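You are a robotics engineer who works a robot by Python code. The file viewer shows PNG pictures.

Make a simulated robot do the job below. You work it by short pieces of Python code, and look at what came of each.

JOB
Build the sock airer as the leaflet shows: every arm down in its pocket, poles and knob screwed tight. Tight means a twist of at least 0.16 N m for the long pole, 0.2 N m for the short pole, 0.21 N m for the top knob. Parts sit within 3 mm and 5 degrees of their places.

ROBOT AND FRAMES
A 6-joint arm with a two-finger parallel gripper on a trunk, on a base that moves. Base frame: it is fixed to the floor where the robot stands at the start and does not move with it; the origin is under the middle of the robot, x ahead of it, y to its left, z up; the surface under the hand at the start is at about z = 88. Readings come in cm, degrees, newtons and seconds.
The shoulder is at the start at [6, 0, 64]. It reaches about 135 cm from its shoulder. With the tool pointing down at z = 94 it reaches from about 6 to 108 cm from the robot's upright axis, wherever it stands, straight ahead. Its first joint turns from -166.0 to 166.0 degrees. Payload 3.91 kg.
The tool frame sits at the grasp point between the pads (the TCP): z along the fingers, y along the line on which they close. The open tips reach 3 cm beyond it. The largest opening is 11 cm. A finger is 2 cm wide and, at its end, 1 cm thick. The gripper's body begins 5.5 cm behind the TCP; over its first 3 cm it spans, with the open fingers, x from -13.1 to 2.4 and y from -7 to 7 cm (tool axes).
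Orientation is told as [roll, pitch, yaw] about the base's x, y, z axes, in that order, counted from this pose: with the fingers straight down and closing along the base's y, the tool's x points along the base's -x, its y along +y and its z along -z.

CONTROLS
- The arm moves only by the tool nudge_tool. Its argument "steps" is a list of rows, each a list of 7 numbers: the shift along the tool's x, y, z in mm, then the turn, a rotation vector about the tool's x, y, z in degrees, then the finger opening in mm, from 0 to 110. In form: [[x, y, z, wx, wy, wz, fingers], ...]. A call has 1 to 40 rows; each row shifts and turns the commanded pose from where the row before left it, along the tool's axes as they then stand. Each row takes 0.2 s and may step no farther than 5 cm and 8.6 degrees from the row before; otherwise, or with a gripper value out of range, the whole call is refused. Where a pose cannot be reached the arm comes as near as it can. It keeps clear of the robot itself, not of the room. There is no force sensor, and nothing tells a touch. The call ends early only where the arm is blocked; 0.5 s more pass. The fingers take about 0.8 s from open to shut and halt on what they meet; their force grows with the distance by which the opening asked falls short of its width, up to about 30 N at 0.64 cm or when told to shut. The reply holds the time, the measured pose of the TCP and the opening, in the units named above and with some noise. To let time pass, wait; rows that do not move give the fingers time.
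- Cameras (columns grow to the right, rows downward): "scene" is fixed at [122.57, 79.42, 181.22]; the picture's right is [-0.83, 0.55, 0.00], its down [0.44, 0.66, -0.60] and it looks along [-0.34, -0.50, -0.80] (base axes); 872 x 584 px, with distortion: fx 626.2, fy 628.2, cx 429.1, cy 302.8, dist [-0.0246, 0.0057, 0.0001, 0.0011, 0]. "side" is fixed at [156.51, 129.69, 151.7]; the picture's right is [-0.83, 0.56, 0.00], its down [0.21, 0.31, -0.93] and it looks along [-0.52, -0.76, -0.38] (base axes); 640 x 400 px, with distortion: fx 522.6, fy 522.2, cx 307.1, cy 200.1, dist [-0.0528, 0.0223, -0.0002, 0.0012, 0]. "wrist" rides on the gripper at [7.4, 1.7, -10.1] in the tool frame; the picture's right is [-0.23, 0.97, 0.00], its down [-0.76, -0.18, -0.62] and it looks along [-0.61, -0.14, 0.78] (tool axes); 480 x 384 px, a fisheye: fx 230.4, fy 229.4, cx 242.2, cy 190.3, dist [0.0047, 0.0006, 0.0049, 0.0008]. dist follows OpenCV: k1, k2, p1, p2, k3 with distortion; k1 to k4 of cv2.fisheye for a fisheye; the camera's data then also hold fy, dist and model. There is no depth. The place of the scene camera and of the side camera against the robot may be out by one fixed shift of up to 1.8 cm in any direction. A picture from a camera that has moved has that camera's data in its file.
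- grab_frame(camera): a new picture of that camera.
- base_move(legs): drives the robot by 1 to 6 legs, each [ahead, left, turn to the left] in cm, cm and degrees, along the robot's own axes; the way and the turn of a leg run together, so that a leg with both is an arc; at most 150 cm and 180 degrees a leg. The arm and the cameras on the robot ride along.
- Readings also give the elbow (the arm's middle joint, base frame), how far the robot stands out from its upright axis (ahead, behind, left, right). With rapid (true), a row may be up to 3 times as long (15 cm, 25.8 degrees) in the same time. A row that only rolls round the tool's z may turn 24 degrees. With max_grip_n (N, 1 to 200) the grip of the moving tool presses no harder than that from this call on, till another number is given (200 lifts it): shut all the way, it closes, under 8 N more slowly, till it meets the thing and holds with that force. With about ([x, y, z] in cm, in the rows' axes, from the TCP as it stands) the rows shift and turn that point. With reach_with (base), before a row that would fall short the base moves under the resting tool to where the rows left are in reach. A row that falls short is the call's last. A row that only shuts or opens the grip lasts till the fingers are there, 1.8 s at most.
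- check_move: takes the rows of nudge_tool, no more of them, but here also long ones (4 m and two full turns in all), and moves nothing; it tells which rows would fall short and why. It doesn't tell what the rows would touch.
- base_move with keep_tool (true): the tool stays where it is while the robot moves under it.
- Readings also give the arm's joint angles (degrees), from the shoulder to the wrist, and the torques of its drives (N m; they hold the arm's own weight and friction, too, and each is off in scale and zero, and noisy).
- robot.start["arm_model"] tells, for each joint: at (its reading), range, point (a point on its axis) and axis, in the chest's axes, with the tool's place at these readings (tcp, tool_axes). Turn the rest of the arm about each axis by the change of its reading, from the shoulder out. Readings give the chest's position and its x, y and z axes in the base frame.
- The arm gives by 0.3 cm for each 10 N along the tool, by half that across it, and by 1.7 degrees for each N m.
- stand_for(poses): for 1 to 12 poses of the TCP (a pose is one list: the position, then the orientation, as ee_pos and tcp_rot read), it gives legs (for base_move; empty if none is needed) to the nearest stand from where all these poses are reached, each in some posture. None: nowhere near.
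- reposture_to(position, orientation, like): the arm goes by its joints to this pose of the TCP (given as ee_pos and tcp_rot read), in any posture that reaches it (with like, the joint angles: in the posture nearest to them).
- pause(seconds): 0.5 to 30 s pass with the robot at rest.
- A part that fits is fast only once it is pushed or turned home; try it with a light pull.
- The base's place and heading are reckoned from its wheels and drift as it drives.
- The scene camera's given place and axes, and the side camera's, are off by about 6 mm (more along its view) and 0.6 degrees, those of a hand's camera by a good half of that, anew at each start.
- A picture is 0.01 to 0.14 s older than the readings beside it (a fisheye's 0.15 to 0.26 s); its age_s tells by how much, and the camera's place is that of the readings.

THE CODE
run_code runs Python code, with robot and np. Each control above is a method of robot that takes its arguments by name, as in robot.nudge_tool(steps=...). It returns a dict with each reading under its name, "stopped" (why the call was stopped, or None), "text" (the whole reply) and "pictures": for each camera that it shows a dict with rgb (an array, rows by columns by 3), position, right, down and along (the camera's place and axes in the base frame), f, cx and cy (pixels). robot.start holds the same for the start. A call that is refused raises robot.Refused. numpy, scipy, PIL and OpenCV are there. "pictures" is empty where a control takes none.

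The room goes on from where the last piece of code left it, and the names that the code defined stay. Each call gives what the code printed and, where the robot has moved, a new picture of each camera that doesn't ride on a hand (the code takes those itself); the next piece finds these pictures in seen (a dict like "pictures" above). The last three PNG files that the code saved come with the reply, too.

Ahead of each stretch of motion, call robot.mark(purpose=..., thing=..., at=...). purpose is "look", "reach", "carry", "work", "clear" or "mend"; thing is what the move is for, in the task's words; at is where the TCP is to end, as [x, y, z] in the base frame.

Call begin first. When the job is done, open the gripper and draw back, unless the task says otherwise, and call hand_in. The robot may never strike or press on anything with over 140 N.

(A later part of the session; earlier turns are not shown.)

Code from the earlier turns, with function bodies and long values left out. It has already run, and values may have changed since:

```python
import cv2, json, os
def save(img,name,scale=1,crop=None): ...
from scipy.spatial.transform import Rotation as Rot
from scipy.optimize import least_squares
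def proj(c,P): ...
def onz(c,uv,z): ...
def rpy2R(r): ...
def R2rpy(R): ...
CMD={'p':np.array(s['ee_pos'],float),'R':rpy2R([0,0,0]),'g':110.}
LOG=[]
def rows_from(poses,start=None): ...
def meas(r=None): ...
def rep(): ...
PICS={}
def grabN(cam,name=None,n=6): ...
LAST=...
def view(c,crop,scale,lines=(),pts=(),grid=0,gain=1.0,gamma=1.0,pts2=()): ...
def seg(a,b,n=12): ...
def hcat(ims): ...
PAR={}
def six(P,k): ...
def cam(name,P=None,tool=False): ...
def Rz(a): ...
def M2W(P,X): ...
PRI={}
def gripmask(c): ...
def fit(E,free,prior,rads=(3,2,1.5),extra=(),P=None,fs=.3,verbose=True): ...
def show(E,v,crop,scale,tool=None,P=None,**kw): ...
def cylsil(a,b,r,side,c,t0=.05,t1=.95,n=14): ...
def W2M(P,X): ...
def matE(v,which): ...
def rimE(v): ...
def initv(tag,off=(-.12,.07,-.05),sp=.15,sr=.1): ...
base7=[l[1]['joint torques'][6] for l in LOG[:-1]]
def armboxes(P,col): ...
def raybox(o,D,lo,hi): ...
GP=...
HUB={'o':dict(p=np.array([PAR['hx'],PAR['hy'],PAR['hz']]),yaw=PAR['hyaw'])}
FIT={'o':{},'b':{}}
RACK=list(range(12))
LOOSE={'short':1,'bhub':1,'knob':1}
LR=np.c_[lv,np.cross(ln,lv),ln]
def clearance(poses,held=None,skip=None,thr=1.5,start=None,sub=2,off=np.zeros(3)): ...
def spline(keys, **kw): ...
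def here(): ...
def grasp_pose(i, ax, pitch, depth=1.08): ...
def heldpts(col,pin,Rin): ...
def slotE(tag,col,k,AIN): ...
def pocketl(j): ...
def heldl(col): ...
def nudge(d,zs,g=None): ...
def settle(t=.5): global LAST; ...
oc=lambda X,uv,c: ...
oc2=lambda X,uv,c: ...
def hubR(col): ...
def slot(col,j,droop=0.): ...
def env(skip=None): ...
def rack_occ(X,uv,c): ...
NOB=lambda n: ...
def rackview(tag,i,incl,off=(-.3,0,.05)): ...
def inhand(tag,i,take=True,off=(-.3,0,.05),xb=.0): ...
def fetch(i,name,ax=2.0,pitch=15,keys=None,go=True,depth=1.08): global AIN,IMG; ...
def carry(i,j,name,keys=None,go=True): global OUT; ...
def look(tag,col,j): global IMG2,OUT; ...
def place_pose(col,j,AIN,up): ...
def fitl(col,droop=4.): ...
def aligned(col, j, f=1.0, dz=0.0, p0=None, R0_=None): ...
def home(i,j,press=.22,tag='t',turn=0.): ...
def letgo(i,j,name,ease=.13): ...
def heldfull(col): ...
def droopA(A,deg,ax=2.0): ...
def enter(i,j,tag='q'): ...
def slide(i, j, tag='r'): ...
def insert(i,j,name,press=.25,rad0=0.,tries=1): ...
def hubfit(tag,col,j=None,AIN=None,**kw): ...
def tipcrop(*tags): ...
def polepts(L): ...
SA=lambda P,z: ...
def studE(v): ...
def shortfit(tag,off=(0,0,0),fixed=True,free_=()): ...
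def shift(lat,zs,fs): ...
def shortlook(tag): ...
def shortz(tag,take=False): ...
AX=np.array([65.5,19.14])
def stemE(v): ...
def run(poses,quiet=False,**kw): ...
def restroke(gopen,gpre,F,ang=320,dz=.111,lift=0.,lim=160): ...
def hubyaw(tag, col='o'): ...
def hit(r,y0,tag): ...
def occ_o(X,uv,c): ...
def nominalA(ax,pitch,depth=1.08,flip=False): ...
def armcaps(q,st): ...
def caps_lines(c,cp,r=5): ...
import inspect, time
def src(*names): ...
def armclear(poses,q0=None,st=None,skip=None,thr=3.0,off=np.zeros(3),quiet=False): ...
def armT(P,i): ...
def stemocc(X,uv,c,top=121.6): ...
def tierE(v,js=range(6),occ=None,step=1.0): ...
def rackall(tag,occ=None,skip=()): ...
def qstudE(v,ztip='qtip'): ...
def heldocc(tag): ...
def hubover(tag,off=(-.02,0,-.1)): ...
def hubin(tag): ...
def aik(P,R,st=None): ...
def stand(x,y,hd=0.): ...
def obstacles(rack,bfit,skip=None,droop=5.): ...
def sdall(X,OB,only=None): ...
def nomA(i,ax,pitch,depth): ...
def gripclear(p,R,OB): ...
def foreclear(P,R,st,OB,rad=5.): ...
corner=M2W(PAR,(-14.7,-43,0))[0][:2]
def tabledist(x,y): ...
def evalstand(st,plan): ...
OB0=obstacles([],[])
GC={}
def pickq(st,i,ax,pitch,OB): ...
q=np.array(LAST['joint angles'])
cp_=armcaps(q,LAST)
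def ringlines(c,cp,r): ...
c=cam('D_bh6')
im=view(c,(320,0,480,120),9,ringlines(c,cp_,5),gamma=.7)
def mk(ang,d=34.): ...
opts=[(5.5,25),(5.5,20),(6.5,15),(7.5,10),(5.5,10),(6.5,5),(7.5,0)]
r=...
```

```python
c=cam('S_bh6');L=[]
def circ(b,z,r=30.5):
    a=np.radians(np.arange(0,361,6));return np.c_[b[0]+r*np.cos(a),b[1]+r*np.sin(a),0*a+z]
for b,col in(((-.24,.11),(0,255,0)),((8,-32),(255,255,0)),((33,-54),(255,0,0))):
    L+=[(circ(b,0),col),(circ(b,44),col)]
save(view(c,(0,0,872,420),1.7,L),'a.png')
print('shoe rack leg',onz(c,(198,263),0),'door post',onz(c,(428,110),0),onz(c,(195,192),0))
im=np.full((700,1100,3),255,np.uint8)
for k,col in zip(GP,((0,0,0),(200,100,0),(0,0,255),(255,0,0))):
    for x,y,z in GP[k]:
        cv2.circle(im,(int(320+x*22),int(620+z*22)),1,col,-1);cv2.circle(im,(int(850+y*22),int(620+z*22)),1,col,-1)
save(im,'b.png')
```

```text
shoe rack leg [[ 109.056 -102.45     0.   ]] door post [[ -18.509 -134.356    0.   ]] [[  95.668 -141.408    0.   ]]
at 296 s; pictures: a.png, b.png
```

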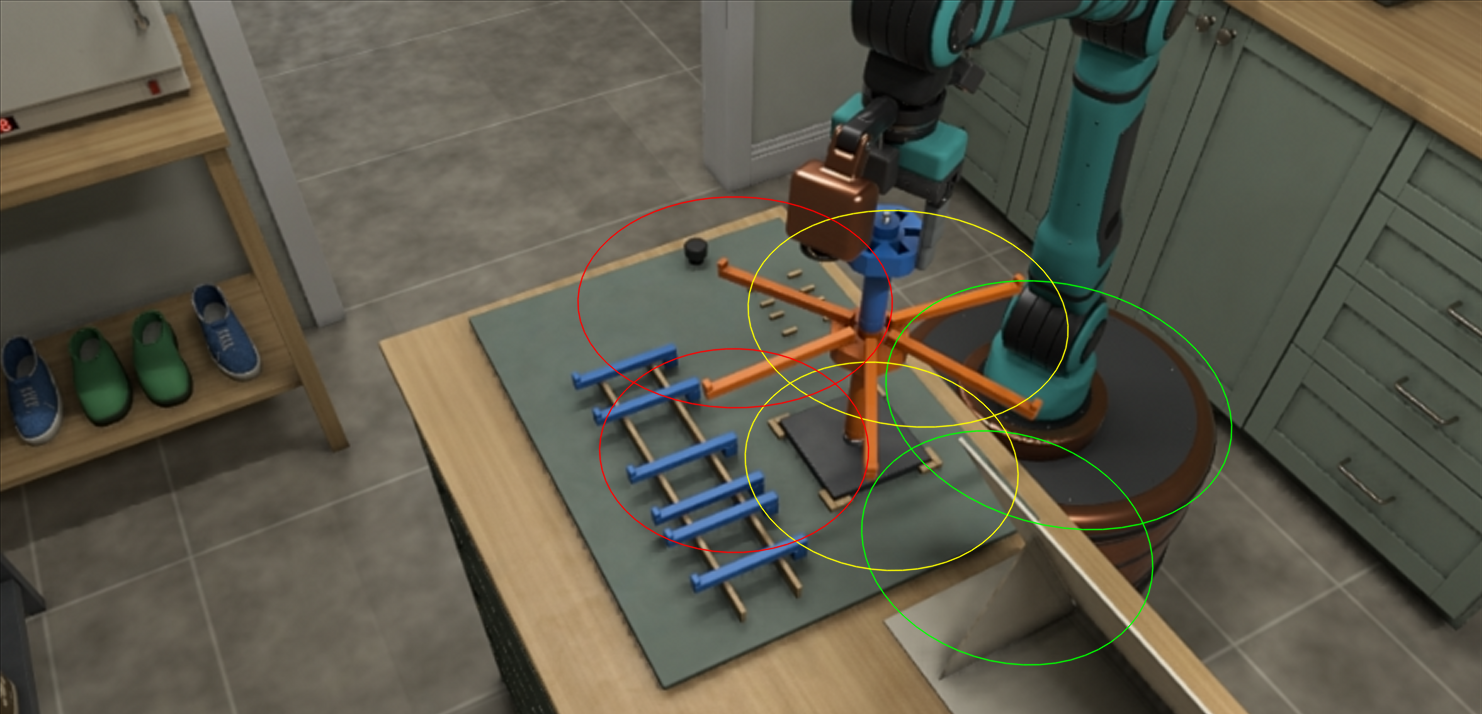

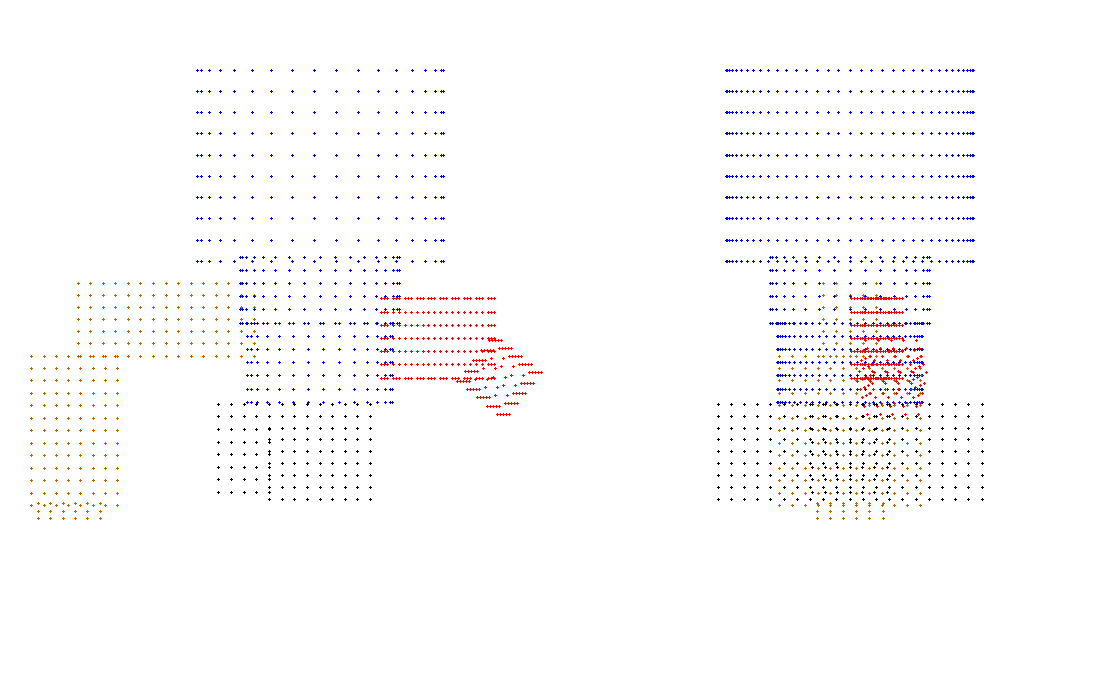

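```python
gx,gy=np.meshgrid(np.arange(120,-80,-.5),np.arange(60,-140,-.5),indexing='ij');G3=np.c_[gx.ravel(),gy.ravel(),0*gx.ravel()]
def floorview(name,z=0):
    c=cam(name);X=G3+[0,0,z];cp=c['position'];t=(cp[2]-88.2)/(cp[2]-z);M=W2M(PAR,cp+(X-cp)*t)
    lo=np.array([-14.7,-43,0]);hi=np.array([44,63,88.2]);o=W2M(PAR,cp)[0];hid=np.isfinite(raybox(o,W2M(PAR,X)-o,lo,hi))
    uv=proj(c,X);H,W=c['rgb'].shape[:2];d=(X-cp)@c['along']/np.linalg.norm(X-cp,axis=1)
    ok=~hid&(uv[:,0]>2)&(uv[:,0]<W-2)&(uv[:,1]>2)&(uv[:,1]<H-2)&(d>.3)
    ui=uv.round().astype(int);ui[:,0]=ui[:,0].clip(0,W-1);ui[:,1]=ui[:,1].clip(0,H-1)
    if c['model']=='fisheye':ok&=gripmask(c)[ui[:,1],ui[:,0]]==0
    return ok,c['rgb'][ui[:,1],ui[:,0]]
way=np.min([np.hypot(G3[:,0]-x,G3[:,1]-y) for x,y in((0,-10),(3,-22),(8,-33),(15,-43),(24,-50),(33,-54))],0)<32
sc=[]
for n in PICS:
    try:
        ok,col=floorview(n);sc.append(((ok&way).sum()/way.sum(),n))
    except Exception as e:pass
sc.sort(reverse=True);print(sc[:12])
im=np.zeros((len(G3),3),np.uint8);seen_=np.zeros(len(G3),bool)
for s,n in [(1,'S_now')]+sc[:25]:
    ok,col=floorview(n);m=ok&~seen_;im[m]=col[m];seen_|=ok
im[way]=im[way]*.8+np.array([40,0,0]);save(im.reshape(gx.shape+(3,)),'a.png',2);print((seen_&way).sum()/way.sum())
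```

```text
[(np.float64(0.4500706803436152), 'a2p'), (np.float64(0.44872956613142917), 'a2q'), (np.float64(0.4359346116205734), 'a2t'), (np.float64(0.3650005436949509), 'a10p'), (np.float64(0.3618471129798108), 'a10q'), (np.float64(0.3599260574866795), 'sp1'), (np.float64(0.35438036898764), 'a10r'), (np.float64(0.3345898727753815), 'a10t'), (np.float64(0.3329587879227228), 'lp1'), (np.float64(0.23777592518757476), 'lp2'), (np.float64(0.23744970821704303), 'lp3'), (np.float64(0.2225524665627605), 'sp2')]
0.7246003842110986
at 296 s; pictures: a.png
```

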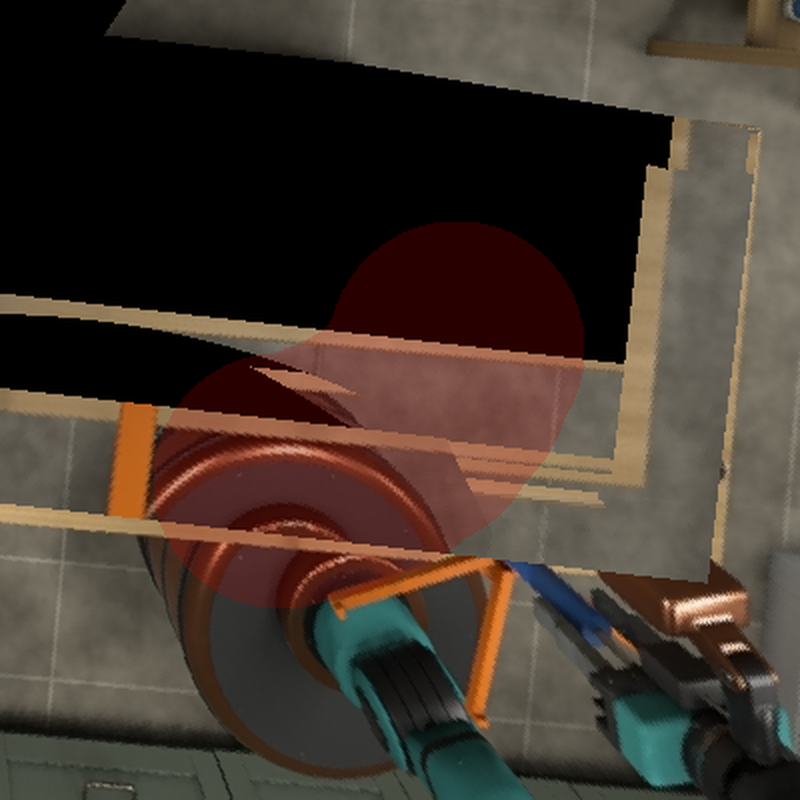

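```python
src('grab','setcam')
h=here();WP=np.array([77,-23,118.]);rw=np.array([0,0,-72.])
p0=h[0]+[0,0,.12]
pl0=[(p0,CMD['R'],0),(p0,CMD['R'],94)]
K_=[(p0,h[1],94),(p0+[0,0,4.5],h[1],94),(p0+[0.3,-1,7.0],h[1],90),(np.array([68,3,125.5]),h[1]*.65+rw*.35,50),(WP,rw,22)]
pl=spline(K_,ein=(.3,.5))
HB=HUB.pop('b');HUB['b']=HB
res=clearance(pl,thr=1.5,sub=3,start=pl0[1]);_,Q=armclear(pl);print(np.array([x[0] for x in pl[:7]]))
```

```text
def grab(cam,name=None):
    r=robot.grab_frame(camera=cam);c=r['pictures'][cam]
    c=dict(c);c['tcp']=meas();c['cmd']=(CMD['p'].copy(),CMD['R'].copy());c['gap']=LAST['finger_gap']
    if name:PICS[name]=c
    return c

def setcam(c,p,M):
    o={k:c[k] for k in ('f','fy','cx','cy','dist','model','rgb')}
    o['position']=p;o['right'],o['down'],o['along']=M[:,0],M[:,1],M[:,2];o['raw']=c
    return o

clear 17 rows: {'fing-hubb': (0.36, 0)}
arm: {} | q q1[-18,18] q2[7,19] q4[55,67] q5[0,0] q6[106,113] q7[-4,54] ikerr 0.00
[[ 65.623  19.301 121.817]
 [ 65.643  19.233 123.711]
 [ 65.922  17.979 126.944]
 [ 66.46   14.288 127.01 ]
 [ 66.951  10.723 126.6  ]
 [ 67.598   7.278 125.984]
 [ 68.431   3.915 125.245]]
at 296 s; pictures: none, as the robot has not moved
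```

```python
robot.mark(purpose='clear',thing='blue hub',at=WP.tolist())
run(pl0[1:]+pl);settle();c=grabN('wrist','wp1',6)
ok,col=floorview('wp1');im=np.zeros((len(G3),3),np.uint8);im[ok]=col[ok];im[way]=im[way]*.8+np.array([40,0,0])
c=cam('wp1');save(hcat([view(c,(0,0,480,384),800/384,[circ((32.4,-54.1),0),(circ((32.4,-54.1),40),(255,255,0))]),cv2.resize(im.reshape(gx.shape+(3,)),None,fx=2,fy=2)]),'a.png')
```

```text
t 300.3 pos [ 76.95 -23.17 118.21] rot [0.1, 0.3, -72.0] gap 2.23 | err [-0.05 -0.17  0.21] [ 0.32 -0.   -0.  ]
   q [18.1, 18.3, 0.0, 54.9, 0.2, 106.7, 53.9] tau [-0.96, -58.07, 1.14, -23.43, -0.07, -0.35, -0.29]
at 301 s; pictures: scene, side, a.png
```

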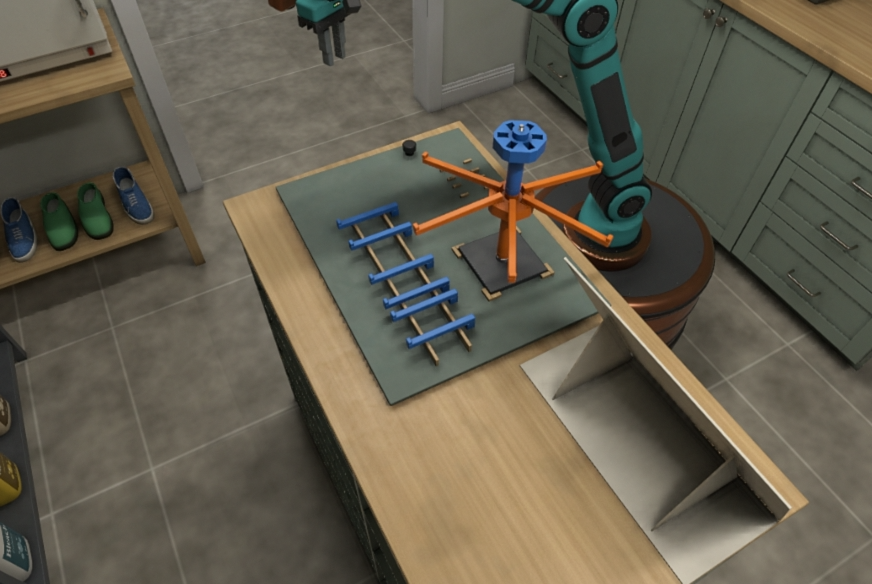

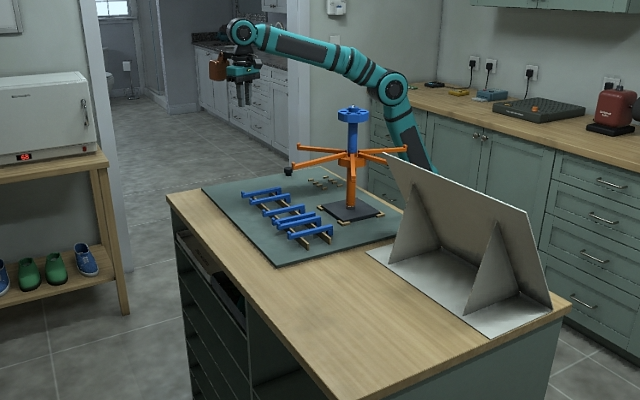

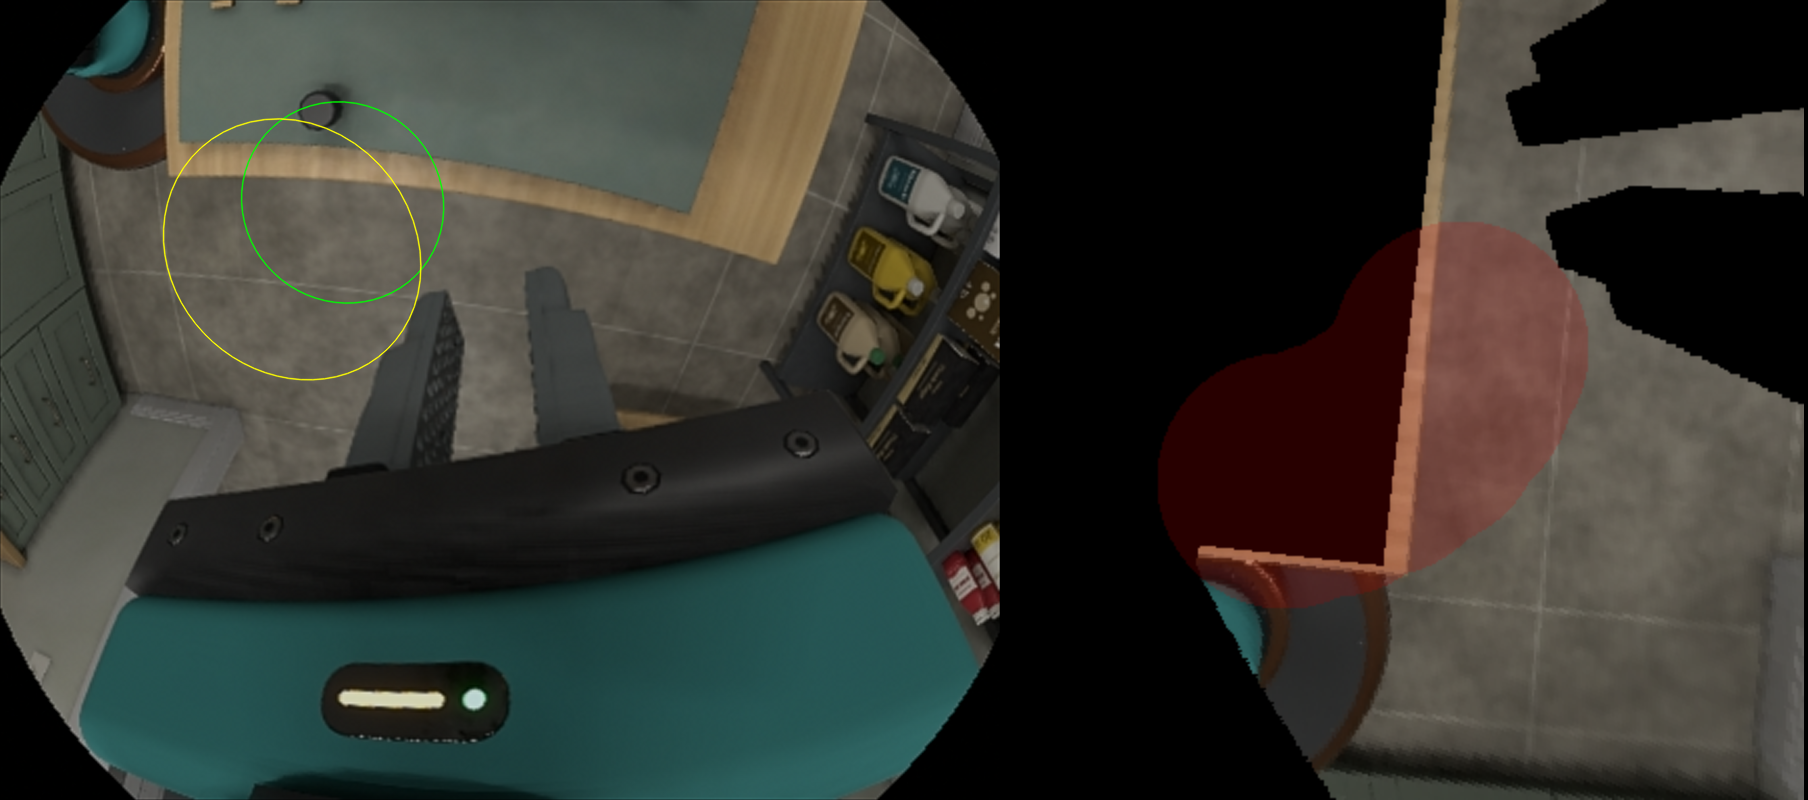

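```python
print(onz(cam('wp1'),(168/2.083,176/2.083),88.2),onz(cam('wp1'),(777/2.083,263/2.083),88.2))
corner=np.array([45.3,-23.0])
def twist(b0,b1):
    th=np.radians(b1[2]-b0[2]);d=Rz(-b0[2])[:2,:2]@(np.array(b1[:2])-b0[:2])
    V=np.array([[np.sin(th),-(1-np.cos(th))],[1-np.cos(th),np.sin(th)]])/th;w=np.linalg.solve(V,d)
    P=[]
    for t in np.linspace(.02,1,25):
        a=th*t;Vt=np.array([[np.sin(a),-(1-np.cos(a))],[1-np.cos(a),np.sin(a)]])/th
        P.append(np.r_[b0[:2]+Rz(b0[2])[:2,:2]@Vt@w,b0[2]+np.degrees(a)])
    return [float(w[0]),float(w[1]),float(b1[2]-b0[2])],np.array(P)
b0=np.array(LAST['robot x, y, heading']);bA=np.array([31.8,-54.8,66.])
leg,Pb=twist(b0,bA);print(leg,'corner dist',np.linalg.norm(Pb[:,:2]-corner,axis=1).min())
p,R=meas();pr=Rz(-b0[2])@(p-np.r_[b0[:2],0])
hand=np.array([np.r_[b[:2],0]+Rz(b[2])@pr for b in Pb]);print(hand[::4].round(1),'min dist to axis',np.linalg.norm(hand[:,:2]-AX,axis=1).min())
robot.mark(purpose='reach',thing='blue arms (stand at the table corner)',at=hand[-1].round(1).tolist())
r=robot.base_move(legs=[leg]);LAST=r;print(r['text'])
```

```text
[[ 45.368 -23.835  88.2  ]] [[104.592 -29.138  88.2  ]]
[-3.2096600835594846, -67.15331466085416, 66.0] corner dist 34.367896880272184
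[[ 77.4 -22.7 118.2]
 [ 80.8 -18.7 118.2]
 [ 83.4 -14.2 118.2]
 [ 85.1  -9.2 118.2]
 [ 85.9  -4.1 118.2]
 [ 85.6   1.2 118.2]
 [ 84.4   6.3 118.2]] min dist to axis 22.899435545132114
t: 304.4
ee_pos: [83.43, 6.75, 118.19]
tcp_rot: [0.0, 0.2, -5.5]
finger_gap: 2.23
joint angles: [18.0, 18.2, 0.0, 54.9, 0.1, 106.7, 54.0]
joint torques: [-0.04, -60.12, 1.33, -23.82, -0.22, -0.22, -0.09]
elbow: [48.71, -31.88, 119.01]
robot x, y, heading: [31.35, -54.22, 66.2]
stands out: [84.2, 30.5, 30.5, 36.9]
chest position: [33.98, -48.72, 63.92]
chest axes: [[0.4015, 0.9158, -0.0044], [-0.9159, 0.4015, 0.0019], [0.0035, 0.0033, 1.0]]
cut short: leg 1
at 304 s; pictures: scene, side
```

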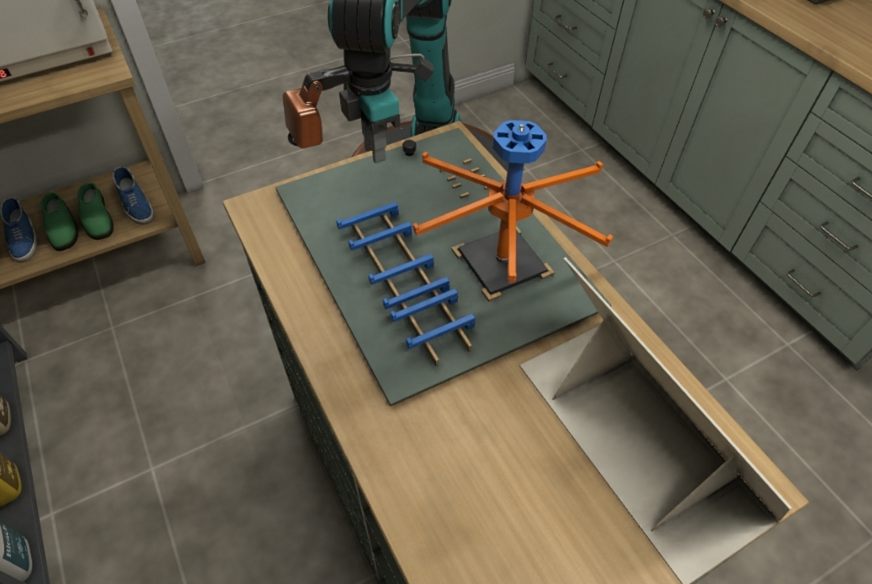

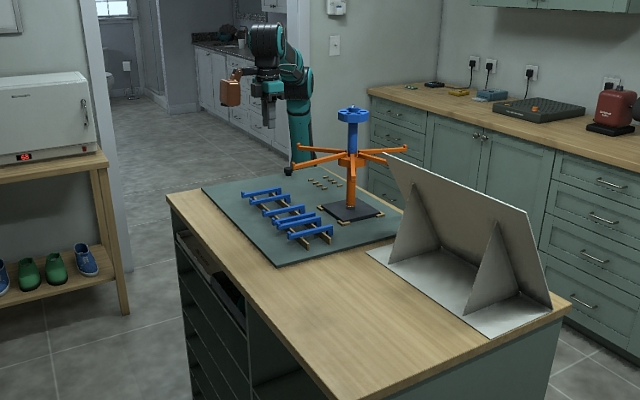

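```python
print({k:v for k,v in r.items() if k not in('pictures','text')})
REG=dict(M=np.eye(3),t=np.zeros(3))
def fixr(r):
    if 'raw' not in r:r['raw']={k:r[k] for k in('ee_pos','tcp_rot','chest position','chest axes','robot x, y, heading') if k in r}
    M,t=REG['M'],REG['t'];w=r['raw']
    if 'ee_pos' in w:
        r['ee_pos']=(M@w['ee_pos']+t).round(3);r['tcp_rot']=R2rpy(M@rpy2R(w['tcp_rot'])).round(2)
        r['chest position']=M@w['chest position']+t;r['chest axes']=np.array(w['chest axes'])@M.T
        b=w['robot x, y, heading'];r['robot x, y, heading']=np.r_[(M@[b[0],b[1],0]+t)[:2],b[2]+np.degrees(np.arctan2(M[1,0],M[0,0]))]
    return r
def _run(poses,quiet=False,**kw):
    global LAST
    for i in range(0,len(poses),40):
        ch=poses[i:i+40]
        r=fixr(robot.nudge_tool(steps=rows_from(ch),**kw))
        LAST=r;CMD['p'],CMD['R'],CMD['g']=np.array(ch[-1][0]),ch[-1][1],ch[-1][2]
        LOG.append((dict(CMD),{k:v for k,v in r.items() if k!='pictures'}))
        if r['stopped']:
            print('STOPPED',r['text']);return r
    if not quiet: rep()
    return r
def settle(t=.5):
    global LAST
    LAST=fixr(robot.pause(seconds=t))
def tau7(n=4):
    v=[LAST['joint torques'][6]]
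    for i in range(n):
        settle();v.append(LAST['joint torques'][6])
    print('tau7',v,'twist %.2f'%(np.mean(v)-np.mean(base7)));return np.mean(v)-np.mean(base7)
def grab(cam,name=None):
    r=robot.grab_frame(camera=cam);c=dict(r['pictures'][cam])
    if cam=='wrist':
        c['position']=REG['M']@c['position']+REG['t']
        for k in('right','down','along'):c[k]=REG['M']@c[k]
    c['tcp']=meas();c['cmd']=(CMD['p'].copy(),CMD['R'].copy());c['gap']=LAST['finger_gap']
    if name:PICS[name]=c
    return c
settle();grabN('wrist','regA',8);print(LAST['text'])
print(grab('scene')['position'],PICS['S_now']['position'])
fr=initv('regA',(0,0,0),sp=2,sr=1.)
E=rackall('regA')+tierE('regA')+matE('regA',['x1','y0'])
save(show(E,'regA',(0,0,480,260),3.5),'a.png')
```

```text
{'stopped': None, 't': 304.4, 'ee_pos': [83.43, 6.75, 118.19], 'tcp_rot': [0.0, 0.2, -5.5], 'finger_gap': 2.23, 'joint angles': [18.0, 18.2, 0.0, 54.9, 0.1, 106.7, 54.0], 'joint torques': [-0.04, -60.12, 1.33, -23.82, -0.22, -0.22, -0.09], 'elbow': [48.71, -31.88, 119.01], 'robot x, y, heading': [31.35, -54.22, 66.2], 'stands out': [84.2, 30.5, 30.5, 36.9], 'chest position': [33.98, -48.72, 63.92], 'chest axes': [[0.4015, 0.9158, -0.0044], [-0.9159, 0.4015, 0.0019], [0.0035, 0.0033, 1.0]], 'cut short': 'leg 1'}
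t: 304.9
ee_pos: [83.35, 6.56, 118.18]
tcp_rot: [0.0, 0.1, -5.7]
finger_gap: 2.23
joint angles: [18.1, 18.2, 0.0, 54.9, 0.2, 106.7, 53.9]
joint torques: [-0.79, -58.04, 1.05, -23.46, -0.01, -0.44, -0.12]
elbow: [48.71, -31.88, 119.01]
robot x, y, heading: [31.3, -54.19, 66.2]
stands out: [84.2, 30.5, 30.5, 36.9]
chest position: [33.85, -48.7, 63.98]
chest axes: [[0.4023, 0.9155, -0.0043], [-0.9155, 0.4024, 0.0011], [0.0027, 0.0034, 1.0]]
[122.56  79.41 181.22] [122.57  79.42 181.22]
at 305 s; pictures: scene, side, a.png
```

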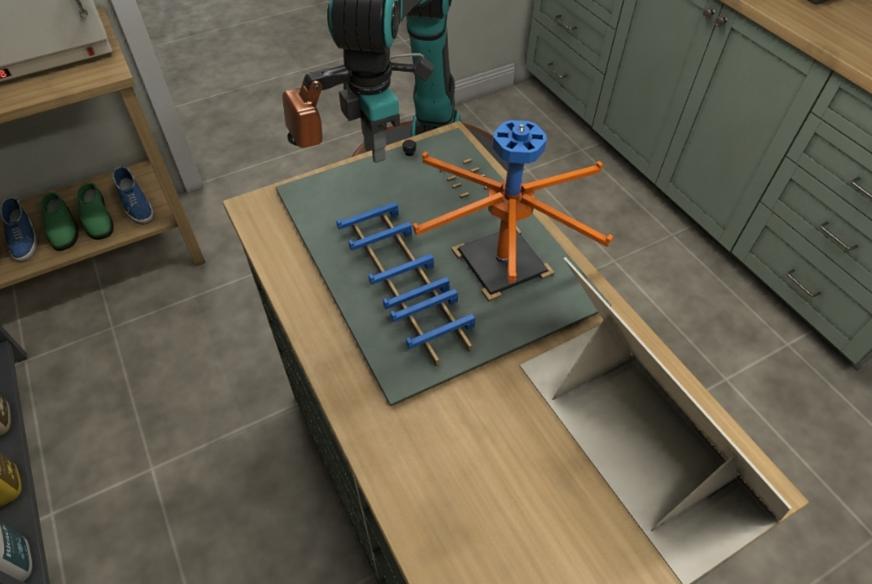

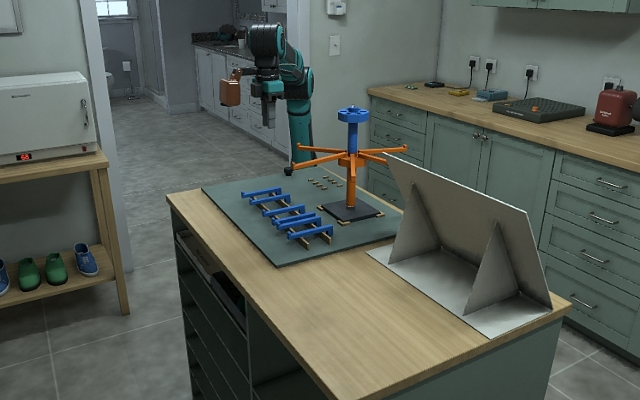

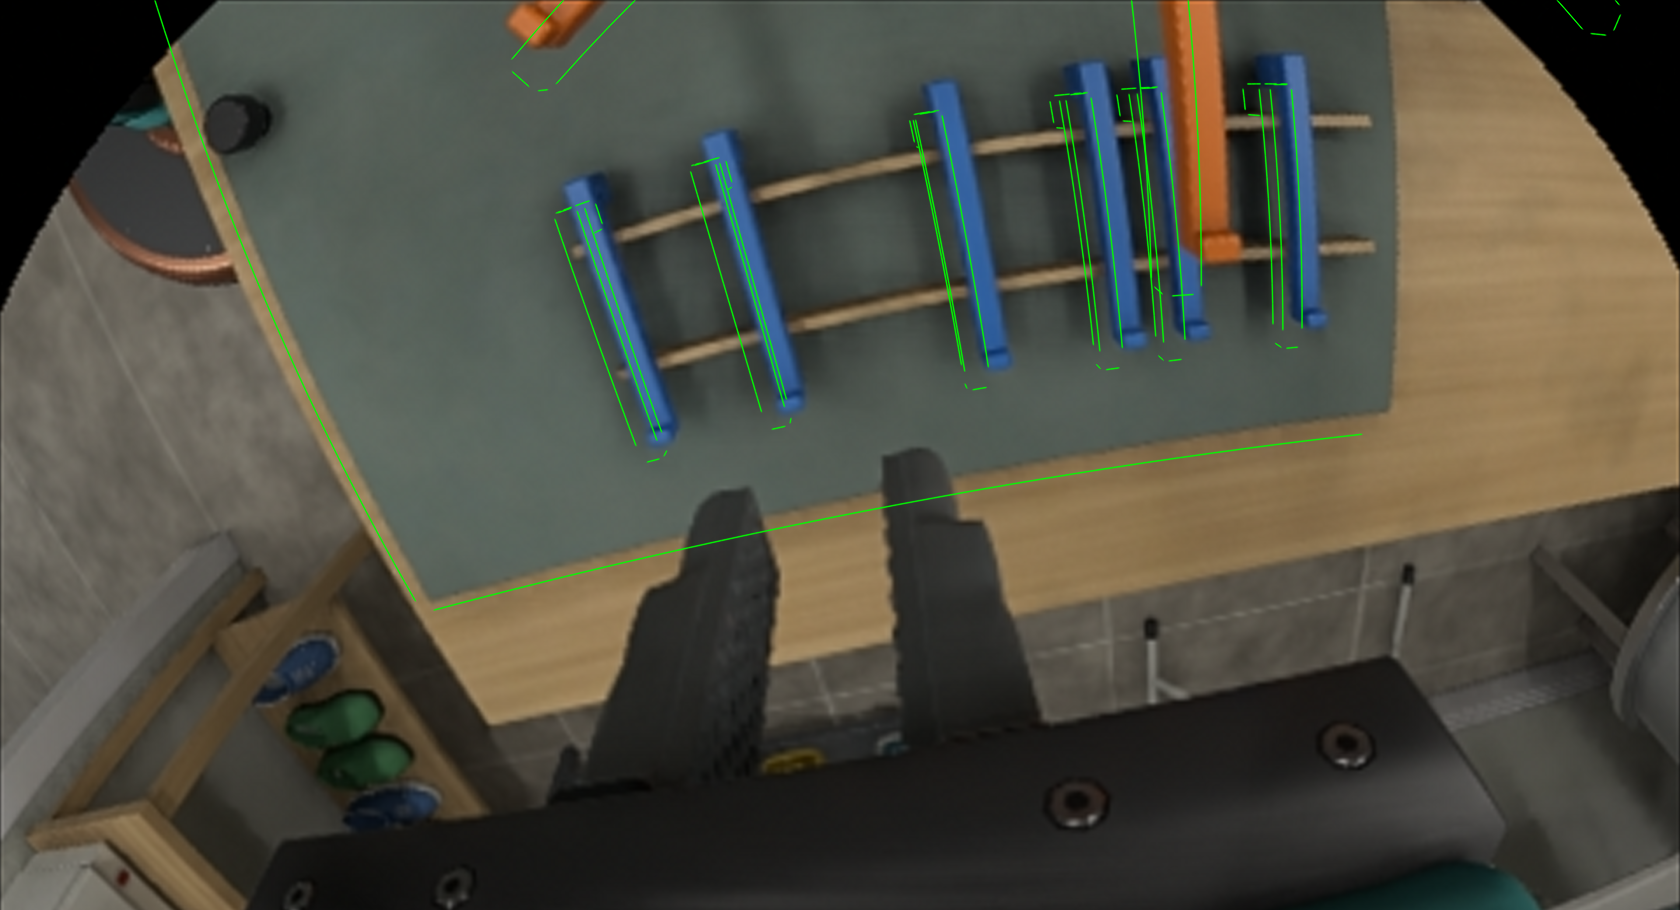

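```python
fr=initv('regA',(1.3,-1.0,0),sp=1,sr=.1);PRI['v_regA_5']=(0,1.);PRI['v_regA_2']=(0,.15)
for rads in((6,4),(3,2,1.5)):
    E=rackall('regA')+tierE('regA',js=(0,5))+matE('regA',['x1','y0']);fit(E,fr,PRI,rads=rads)
print(six(PAR,'v_regA_'));save(show(E,'regA',(0,0,480,200),3.5),'a.png')
```

```text
n 361 mad 0.22 rms 0.38

n 361 mad 0.21 rms 0.38
[ 1.049 -0.995 -0.13  -0.087  0.013 -0.649]
at 305 s; pictures: a.png
```

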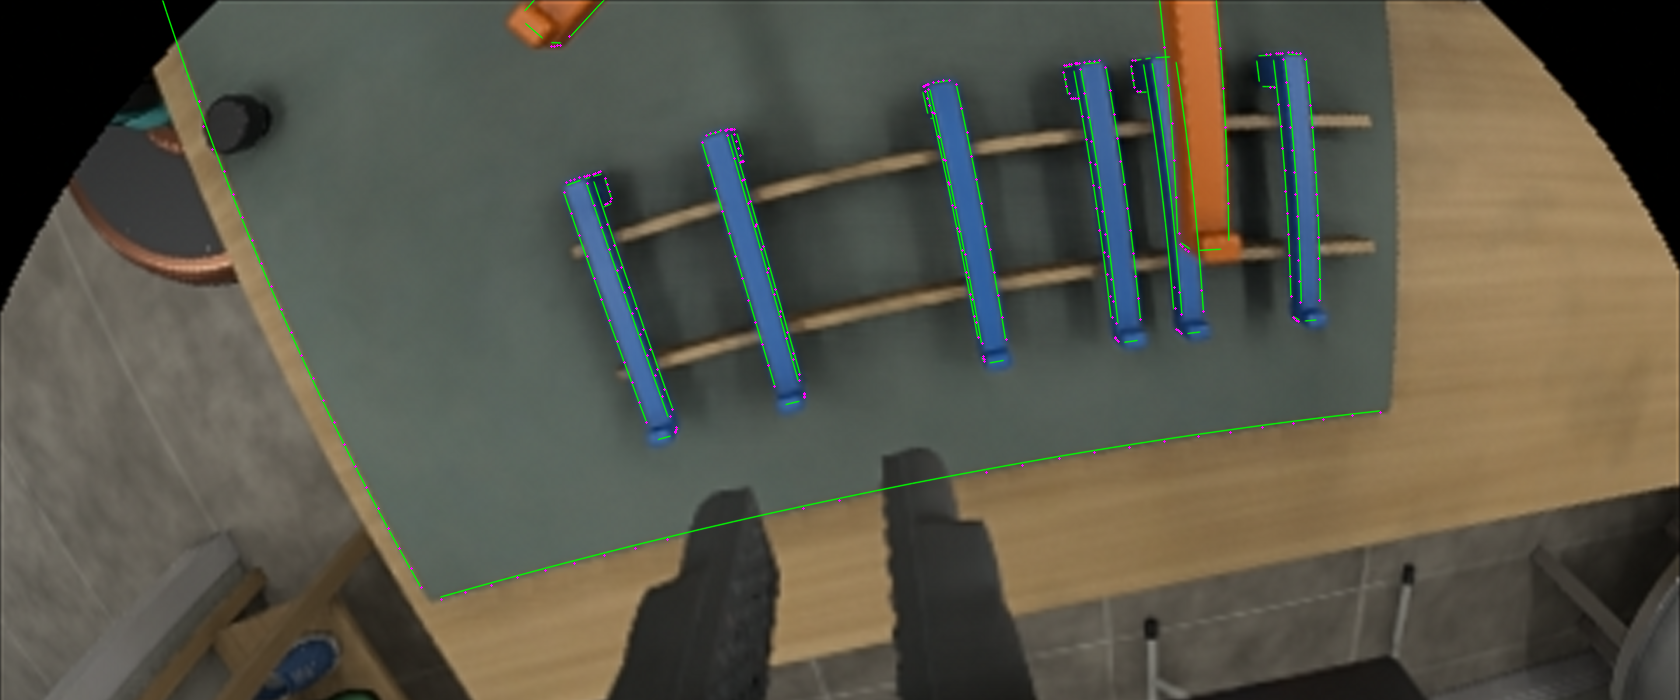

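```python
def register(tag,dz=.2):
    global LAST
    pr=PICS[tag]['tp'][0];e=six(PAR,f'v_{tag}_');M=Rz(e[5]);t=(pr+e[:3]-M@pr)*[1,1,0]
    REG['t']=M@REG['t']+t;REG['M']=M@REG['M'];LAST=fixr(LAST)
register('regA');p,R=meas();CMD['p']=p-[0,0,.2];CMD['R']=rpy2R([0,0,-6.35]);print(p,R2rpy(R),LAST['robot x, y, heading'])
def obspts(rack,bfit,skip=None):
    L=[]
    def add(X,r,n):
        for x in np.atleast_2d(X):L.append((*x,r,n))
    def arm(p,R,Lh,r,n):
        add(seg((.5,0,-.57),(Lh-.5,0,-.57),int(Lh/.9))@R.T+p,r,n);add(np.array([[Lh-.3,-.25,.25],[Lh-.3,.25,.25]])@R.T+p,r-.25,n)
    for j in range(6):arm(*armT(PAR,f'F{j}'),PAR['Lo'],.72,0)
    for j in bfit:arm(*slot('b',j,4.5),PAR['Lb'],.85,1)
    for i in rack:
        if i!=skip:arm(*armT(PAR,i),PAR['Lb'],.7,2)
    for zt,n in((106.77,0),(119.45,3)):
        for z in(zt-.15,zt-1.9):add(circ(AX,z,4.1)[:-1:2],.17,n)
        for r_,k in((2.0,6),(3.2,4)):add(circ(AX,zt-1.03,r_)[:-1:k],1.03,n)
    add(seg(np.r_[AX,91],np.r_[AX,119.5],28),1.35,3);add(circ(AX,120.5,1.2)[:-1:6],.17,3);add(seg(np.r_[AX,120],np.r_[AX,121.2],3),.42,3)
    for x in(16.1,22.2):add(M2W(PAR,seg((x,-22.5,91),(x,15.5,91),48)),.3,4)
    add(seg((57.65,41.1,89.2),(72.85,39.8,114.2),20),.6,5);add(seg((72.85,39.8,114.2),np.array((72.85,39.8,114.2))+np.array(LR)[:,0]*20,14),.6,5)
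    if LOOSE['knob']:add(np.array([63.1,-18.5,90.8]),2.,5)
    return np.array(L)
def sb(X,lo,hi):
    lo=np.array(lo);hi=np.array(hi);q=np.abs(X-(lo+hi)/2)-(hi-lo)/2
    return np.sqrt((np.maximum(q,0)**2).sum(-1))+np.minimum(q.max(-1),0)
def sc_(X,r,z0,z1):
    d1=np.hypot(X[...,0],X[...,1])-r;d2=np.abs(X[...,2]-(z0+z1)/2)-(z1-z0)/2
    return np.hypot(np.maximum(d1,0),np.maximum(d2,0))+np.minimum(np.maximum(d1,d2),0)
PARTS=['body','box','flange','cam','fing','held','fore','floor']
def dists(P,R,G,O,A,st):
    X=np.einsum('nmi,nij->nmj',O[None,:,:3]-P[:,None],R).astype(np.float32);r=O[:,3];D=[]
    m=lambda d:(d-r).min(1)
    D.append(m(np.minimum(sb(X,(-2.3,-6,-9.8),(2.3,6,-5.5)),sb(X,(-4.6,-2,-9.8),(-2.3,2,-5.8)))))
    D.append(m(np.minimum(sb(X,(-13.1,-3.2,-12),(-9.1,3.2,-4.6)),sb(X,(-11,-1.3,-15.3),(-3,1.3,-12)))))
    D.append(m(np.minimum(sc_(X,3.6,-16.5,-9.9),sc_(X,5.6,-25,-16.3))))
    D.append(m(np.minimum(sb(X,(2.8,0,-14.6),(8,2.4,-11)),np.linalg.norm(X-np.array([8.2,1.9,-11.0],np.float32),axis=-1)-1.9)))
    Y=X.copy();Y[...,1]=np.abs(Y[...,1])-(np.maximum(G,11.5)/20)[:,None]
    D.append(m(np.minimum(sb(Y,(-1,0,.8),(1,1,3)),sb(Y,(-1.15,0,-5.5),(1.15,1.8,.8)))))
    C=np.array([(-13.1,0,-4.6),(-1,0,3),(1,0,3)])
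    if A is not None:
        Y=(X-A[0])@A[1];D.append(m(np.min([sb(Y,lo,hi) for lo,hi in armboxes(PAR,'b')],0)))
        C=np.r_[C,np.array([(0,0,-2.83),(1.6,0,-2.83),(12.9,0,-1.13)])@A[1].T+A[0]]
    else:D.append(np.full(len(P),9.))
    Q,w,u,el=aik(P,R,st);V=O[None,:,:3]-w[:,None];t=np.clip((V*u[:,None]).sum(-1),-50,0)
    D.append(m(np.minimum(np.linalg.norm(V-t[...,None]*u[:,None],axis=-1)-5,np.linalg.norm(V,axis=-1)-6.6)))
    D.append((np.einsum('nj,mj->nm',R[:,2],C)+P[:,2:]).min(1)-89.3)
    return np.array(D).T,Q
from scipy.interpolate import BSpline
def optpath(keys,free,A=None,skip=None,marg=(2.,2.,2.,2.,1.5,1.5,2.8,1.5),st=None,q6max=111.5,N=44,nfev=25,wr=.25,rack=None,bfit=None,verbose=True):
    st=st or LAST;O=obspts(RACK if rack is None else rack,FIT['b'] if bfit is None else bfit,skip)
    C0=np.array([np.r_[p,r,g] for p,r,g in keys],float);t=np.r_[0,0,np.linspace(0,1,len(C0)-1),1,1]
    B=BSpline(t,np.eye(len(C0)),2)(np.linspace(0,1,N));S=np.array([1,1,1,wr,wr,wr])
    def ev(C):
        X=B@C;R=Rot.from_euler('xyz',X[:,3:6],degrees=True).as_matrix()@rpy2R([0,0,0]);return X,dists(X[:,:3],R,X[:,6],O,A,st)
    X,(D,Q)=ev(C0);d0,d1=D[0],D[-1];q6m=max(q6max,Q[0,5],Q[-1,5])
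    def f(x):
        C=C0.copy();C[free,:6]=x.reshape(-1,6)/S;X,(D,Q)=ev(C)
        s0=np.linalg.norm(X[:,:3]-X[0,:3],axis=1)[:,None];s1=np.linalg.norm(X[:,:3]-X[-1,:3],axis=1)[:,None]
        mg=np.minimum(np.array(marg),np.minimum(d0+.12*np.maximum(s0-1.5,0),d1+.12*np.maximum(s1-1.5,0))-.02)
        q7=np.degrees(np.unwrap(np.radians(Q[:,6])));lim7=np.where(Q[:,5]>95,160,168)
        dC=np.diff(C[:,:6]*S,axis=0)
        return np.r_[12*np.maximum(mg-D,0).ravel(),6*np.maximum(Q[:,5]-q6m,0),2*np.maximum(np.abs(q7)-lim7,0),.25*dC.ravel(),.2*np.diff(dC,axis=0).ravel(),.3*C[free,3]]
    x=(C0[free,:6]*S).ravel()
    def jac(x):
        f0=f(x);return np.array([(f(x+.02*e)-f0)/.02 for e in np.eye(len(x))]).T
    if nfev:x=least_squares(f,x,jac,max_nfev=nfev,ftol=1e-3).x
    C=C0.copy();C[free,:6]=x.reshape(-1,6)/S;X,(D,Q)=ev(C)
    if verbose:
        print('keys',[(c[:3].round(1).tolist(),c[3:6].round(0).tolist()) for c in C[free]])
        print(' '.join(f'{n} {D[:,k].min():.2f}@{D[:,k].argmin()}' for k,n in enumerate(PARTS)),f'| q6 {Q[:,5].max():.1f} q5 {Q[:,4].min():.0f},{Q[:,4].max():.0f} q7 {Q[:,6].min():.0f},{Q[:,6].max():.0f} len {np.linalg.norm(np.diff(X[:,:3],axis=0),axis=1).sum():.0f}')
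    return [(c[:3],c[3:6],c[6]) for c in C],D,Q
assert np.allclose(Rot.from_euler('xyz',[5,20,70],degrees=True).as_matrix()@rpy2R([0,0,0]),rpy2R([5,20,70]))
t0=time.time()
for ax,pitch in((5.5,10),(5.5,12),(5.5,15),(6,10)):
    pg,rg=grasp_pose(1,ax,pitch,1.6);R=rpy2R(rg);D,Q=dists(pg+np.array([[0,0,0],[0,0,2.2],[0,0,3.5]]),np.tile(R,(3,1,1)),np.full(3,22.),obspts(RACK,[],1),None,LAST);print(ax,pitch,D.min(0).round(1),D[:,6].round(1),Q[:,5].round())
print(time.time()-t0,len(obspts(RACK,[],1)))
```

```text
[ 84.399   5.565 118.18 ] [-0.    0.1  -6.35] [ 31.664 -54.591  65.551]
5.5 10 [4.4 5.6 6.2 1.6 0.7 9.  1.2 1.5] [1.2 2.  2.5] [ 96.  98. 100.]
5.5 12 [4.4 5.5 6.4 2.1 0.8 9.  0.9 1.5] [0.9 1.7 2.1] [ 97. 100. 101.]
5.5 15 [4.5 5.3 6.7 2.8 0.8 9.  0.4 1.5] [0.4 1.2 1.6] [ 99. 101. 103.]
6 10 [4.4 5.9 6.4 2.  1.2 9.  1.  1.5] [1.  1.8 2.3] [ 96.  99. 100.]
0.06118655204772949 542
at 305 s; pictures: none, as the robot has not moved
```

```python
i=1;pg,rg=grasp_pose(i,5.5,10,1.4);ph=pg+[0,0,2.2];h=here();print(h,pg,rg)
t0=time.time()
K1,D,Q=optpath([h,(np.array([88,12,114.]),np.array([0,6,-6.]),22),(np.array([91,24,105.]),np.array([0,12,-6.]),22),(ph+[2,0,2.5],rg,22),(ph,rg,22)],[1,2,3],skip=i)
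print(time.time()-t0);print(D[::4].round(1))
A=nomA(i,5.5,10,1.4);pt,r=place_pose('b',3,A,2.05);print(pt,r)
K2,D,Q=optpath([(pg,rg,0),(pg+[0,0,3],rg,0),(np.array([92,25,103.]),np.array([0,10,-10.]),0),(np.array([90,8,116.]),np.array([0,5,-50.]),0),(np.array([66,-2,124.]),np.array([0,5,-120.]),0),(pt+[0,0,1.5],r,0),(pt,r,0)],[2,3,4],A=A,skip=i)
print(time.time()-t0);print(np.c_[D,Q[:,4:]][::3].round(1))
```

```text
(array([ 84.399,   5.565, 117.98 ]), array([ 0.  ,  0.  , -6.35]), 22.0) [85.239 27.58  94.14 ] [ 0.    10.    -6.408]
keys [([86.8, 16.2, 111.3], [0.0, 9.0, -6.0]), ([88.7, 24.4, 104.9], [0.0, 14.0, -5.0]), ([87.6, 26.7, 100.2], [0.0, 14.0, -6.0])]
body 3.84@32 box 7.45@43 flange 7.05@42 cam 1.97@43 fing 1.52@11 held 9.00@0 fore 2.10@43 floor 3.91@43 | q6 111.5 q5 -0,12 q7 54,62 len 33
16.89259624481201
[[15.1 20.1 17.6 12.8 11.3  9.  20.3 25.7]
 [12.8 16.3 15.5 10.1  5.2  9.  16.7 22.1]
 [10.1 14.6 14.5  9.5  2.1  9.  13.7 19.2]
 [ 8.  13.9 12.3 10.2  1.7  9.  10.3 16.8]
 [ 6.4 13.7 10.9 11.3  2.8  9.   7.7 14.9]
 [ 5.1 14.  10.  11.9  4.4  9.   5.5 13.3]
 [ 4.3 13.9  9.4 10.8  5.8  9.   4.  11.7]
 [ 4.  13.5  8.9  9.3  6.6  9.   3.1 10.3]
 [ 3.8 12.3  8.3  7.8  6.4  9.   2.6  8.9]
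 [ 4.  10.7  7.6  5.9  5.3  9.   2.4  7.3]
 [ 4.2  8.9  7.1  3.7  4.1  9.   2.2  5.5]]
[ 58.097  16.193 124.358] [   0.    10.  -158.2]
keys [([90.4, 23.4, 104.7], [-0.0, 9.0, -28.0]), ([86.0, 13.2, 117.3], [-6.0, -13.0, -72.0]), ([77.1, 6.2, 126.6], [20.0, -44.0, 197.0])]
body 2.96@10 box 5.72@0 flange 6.31@0 cam 1.60@0 fing 0.79@0 held -0.02@0 fore 1.29@0 floor 0.28@0 | q6 114.1 q5 -17,39 q7 -172,165 len 63
36.32007360458374
[[   4.8    5.7    6.3    1.6    0.8   -0.     1.3    0.3    8.7   95.9   61.5]
 [   4.2    7.4    6.9    2.3    2.6    1.5    2.1    2.5    8.8   98.2   62.9]
 [   3.7    9.6    6.6    4.2    4.5    2.9    3.1    4.8    8.9  100.4   66.4]
 [   3.    11.5    7.3    7.2    6.2    5.3    4.2    7.3    9.   102.5   71.9]
 [   3.6   12.3    8.7   10.3    5.7    7.8    6.2   10.2    7.4  104.2   80.1]
 [   6.3   12.2   11.1   13.2    3.7    5.5    8.8   13.4    3.1  106.6   91.2]
 [  10.3   14.6   14.7   14.2    2.8    2.5   10.6   17.    -3.3  112.5  103.4]
 [  11.8   18.8   12.9    9.5    6.3    2.3   11.7   20.4  -13.4  111.5   88.2]
 [   9.9   18.6   12.8    8.4   10.     7.8   15.7   23.6  -12.3   86.4   39.1]
 [  15.5   15.7   20.6   21.4   10.8   11.2   25.2   26.5   31.3   92.9  -48.4]
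 [  16.8   15.9   21.    23.4    9.2    9.    25.4   28.7   38.7  111.7  -65.4]
 [  14.2   14.4   18.6   19.6    6.     6.1   22.8   29.9   19.1   88.6  -16. ]
 [  10.2   14.9   14.7   14.5    3.7    0.6   19.2   30.6  -10.2  108.8  103.4]
 [  10.5   15.2   14.6   13.7    3.3    0.6   19.1   31.1   -3.1  109.3 -172.3]
 [  10.9   15.7   14.7   13.6    3.3    0.5   19.2   30.8   -7.6  104.8 -134.5]]
at 305 s; pictures: none, as the robot has not moved
```

```python
MG=(3.,3.,3.,3.,3.,2.5,3.2,2.)
OFFA=np.array([0,0,.1])
K1,D,Q=optpath([h,(np.array([88,15,112.]),np.array([0,9,-6.]),22),(np.array([89.5,24.5,105.]),np.array([0,13,-6.]),22),(ph+[2,0,3.5],rg+[0,3,0],22),(ph,rg,22)],[1,2,3],skip=i,marg=MG,nfev=12)
def shiftkeys(K_,off):
    n=len(K_);return [(p-off*(k>0),r,g) for k,(p,r,g) in enumerate(K_)]
def verify(pl,A=None,skip=None,off=OFFA):
    res=clearance(pl,heldpts('b',*A) if A is not None else None,skip=skip,off=off,thr=1.6);r2,Q=armclear(pl,skip=skip,off=off,thr=2.)
    cm=robot.check_move(steps=rows_from(pl));print(cm['text'][:300].replace('\n',' | '))
    return res
pl=spline(shiftkeys(K1,OFFA),v=3.5);res=verify(pl,skip=i)
```

```text
keys [([88.2, 14.5, 112.0], [-1.0, 8.0, -5.0]), ([89.6, 25.2, 105.3], [1.0, 9.0, -4.0]), ([87.5, 25.6, 100.5], [0.0, 19.0, -5.0])]
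body 3.63@35 box 7.45@43 flange 6.88@41 cam 1.97@43 fing 2.46@43 held 9.00@0 fore 2.10@43 floor 3.91@43 | q6 111.5 q5 -0,14 q7 54,62 len 34
clear 12 rows: {}
arm: {'upper-knob': (1.1, 7), 'fore-fito5': (1.99, 11)} | q q1[11,18] q2[20,42] q4[33,54] q5[1,13] q6[99,112] q7[54,62] ikerr 0.00
every row is in reach
at 305 s; pictures: scene, side
```

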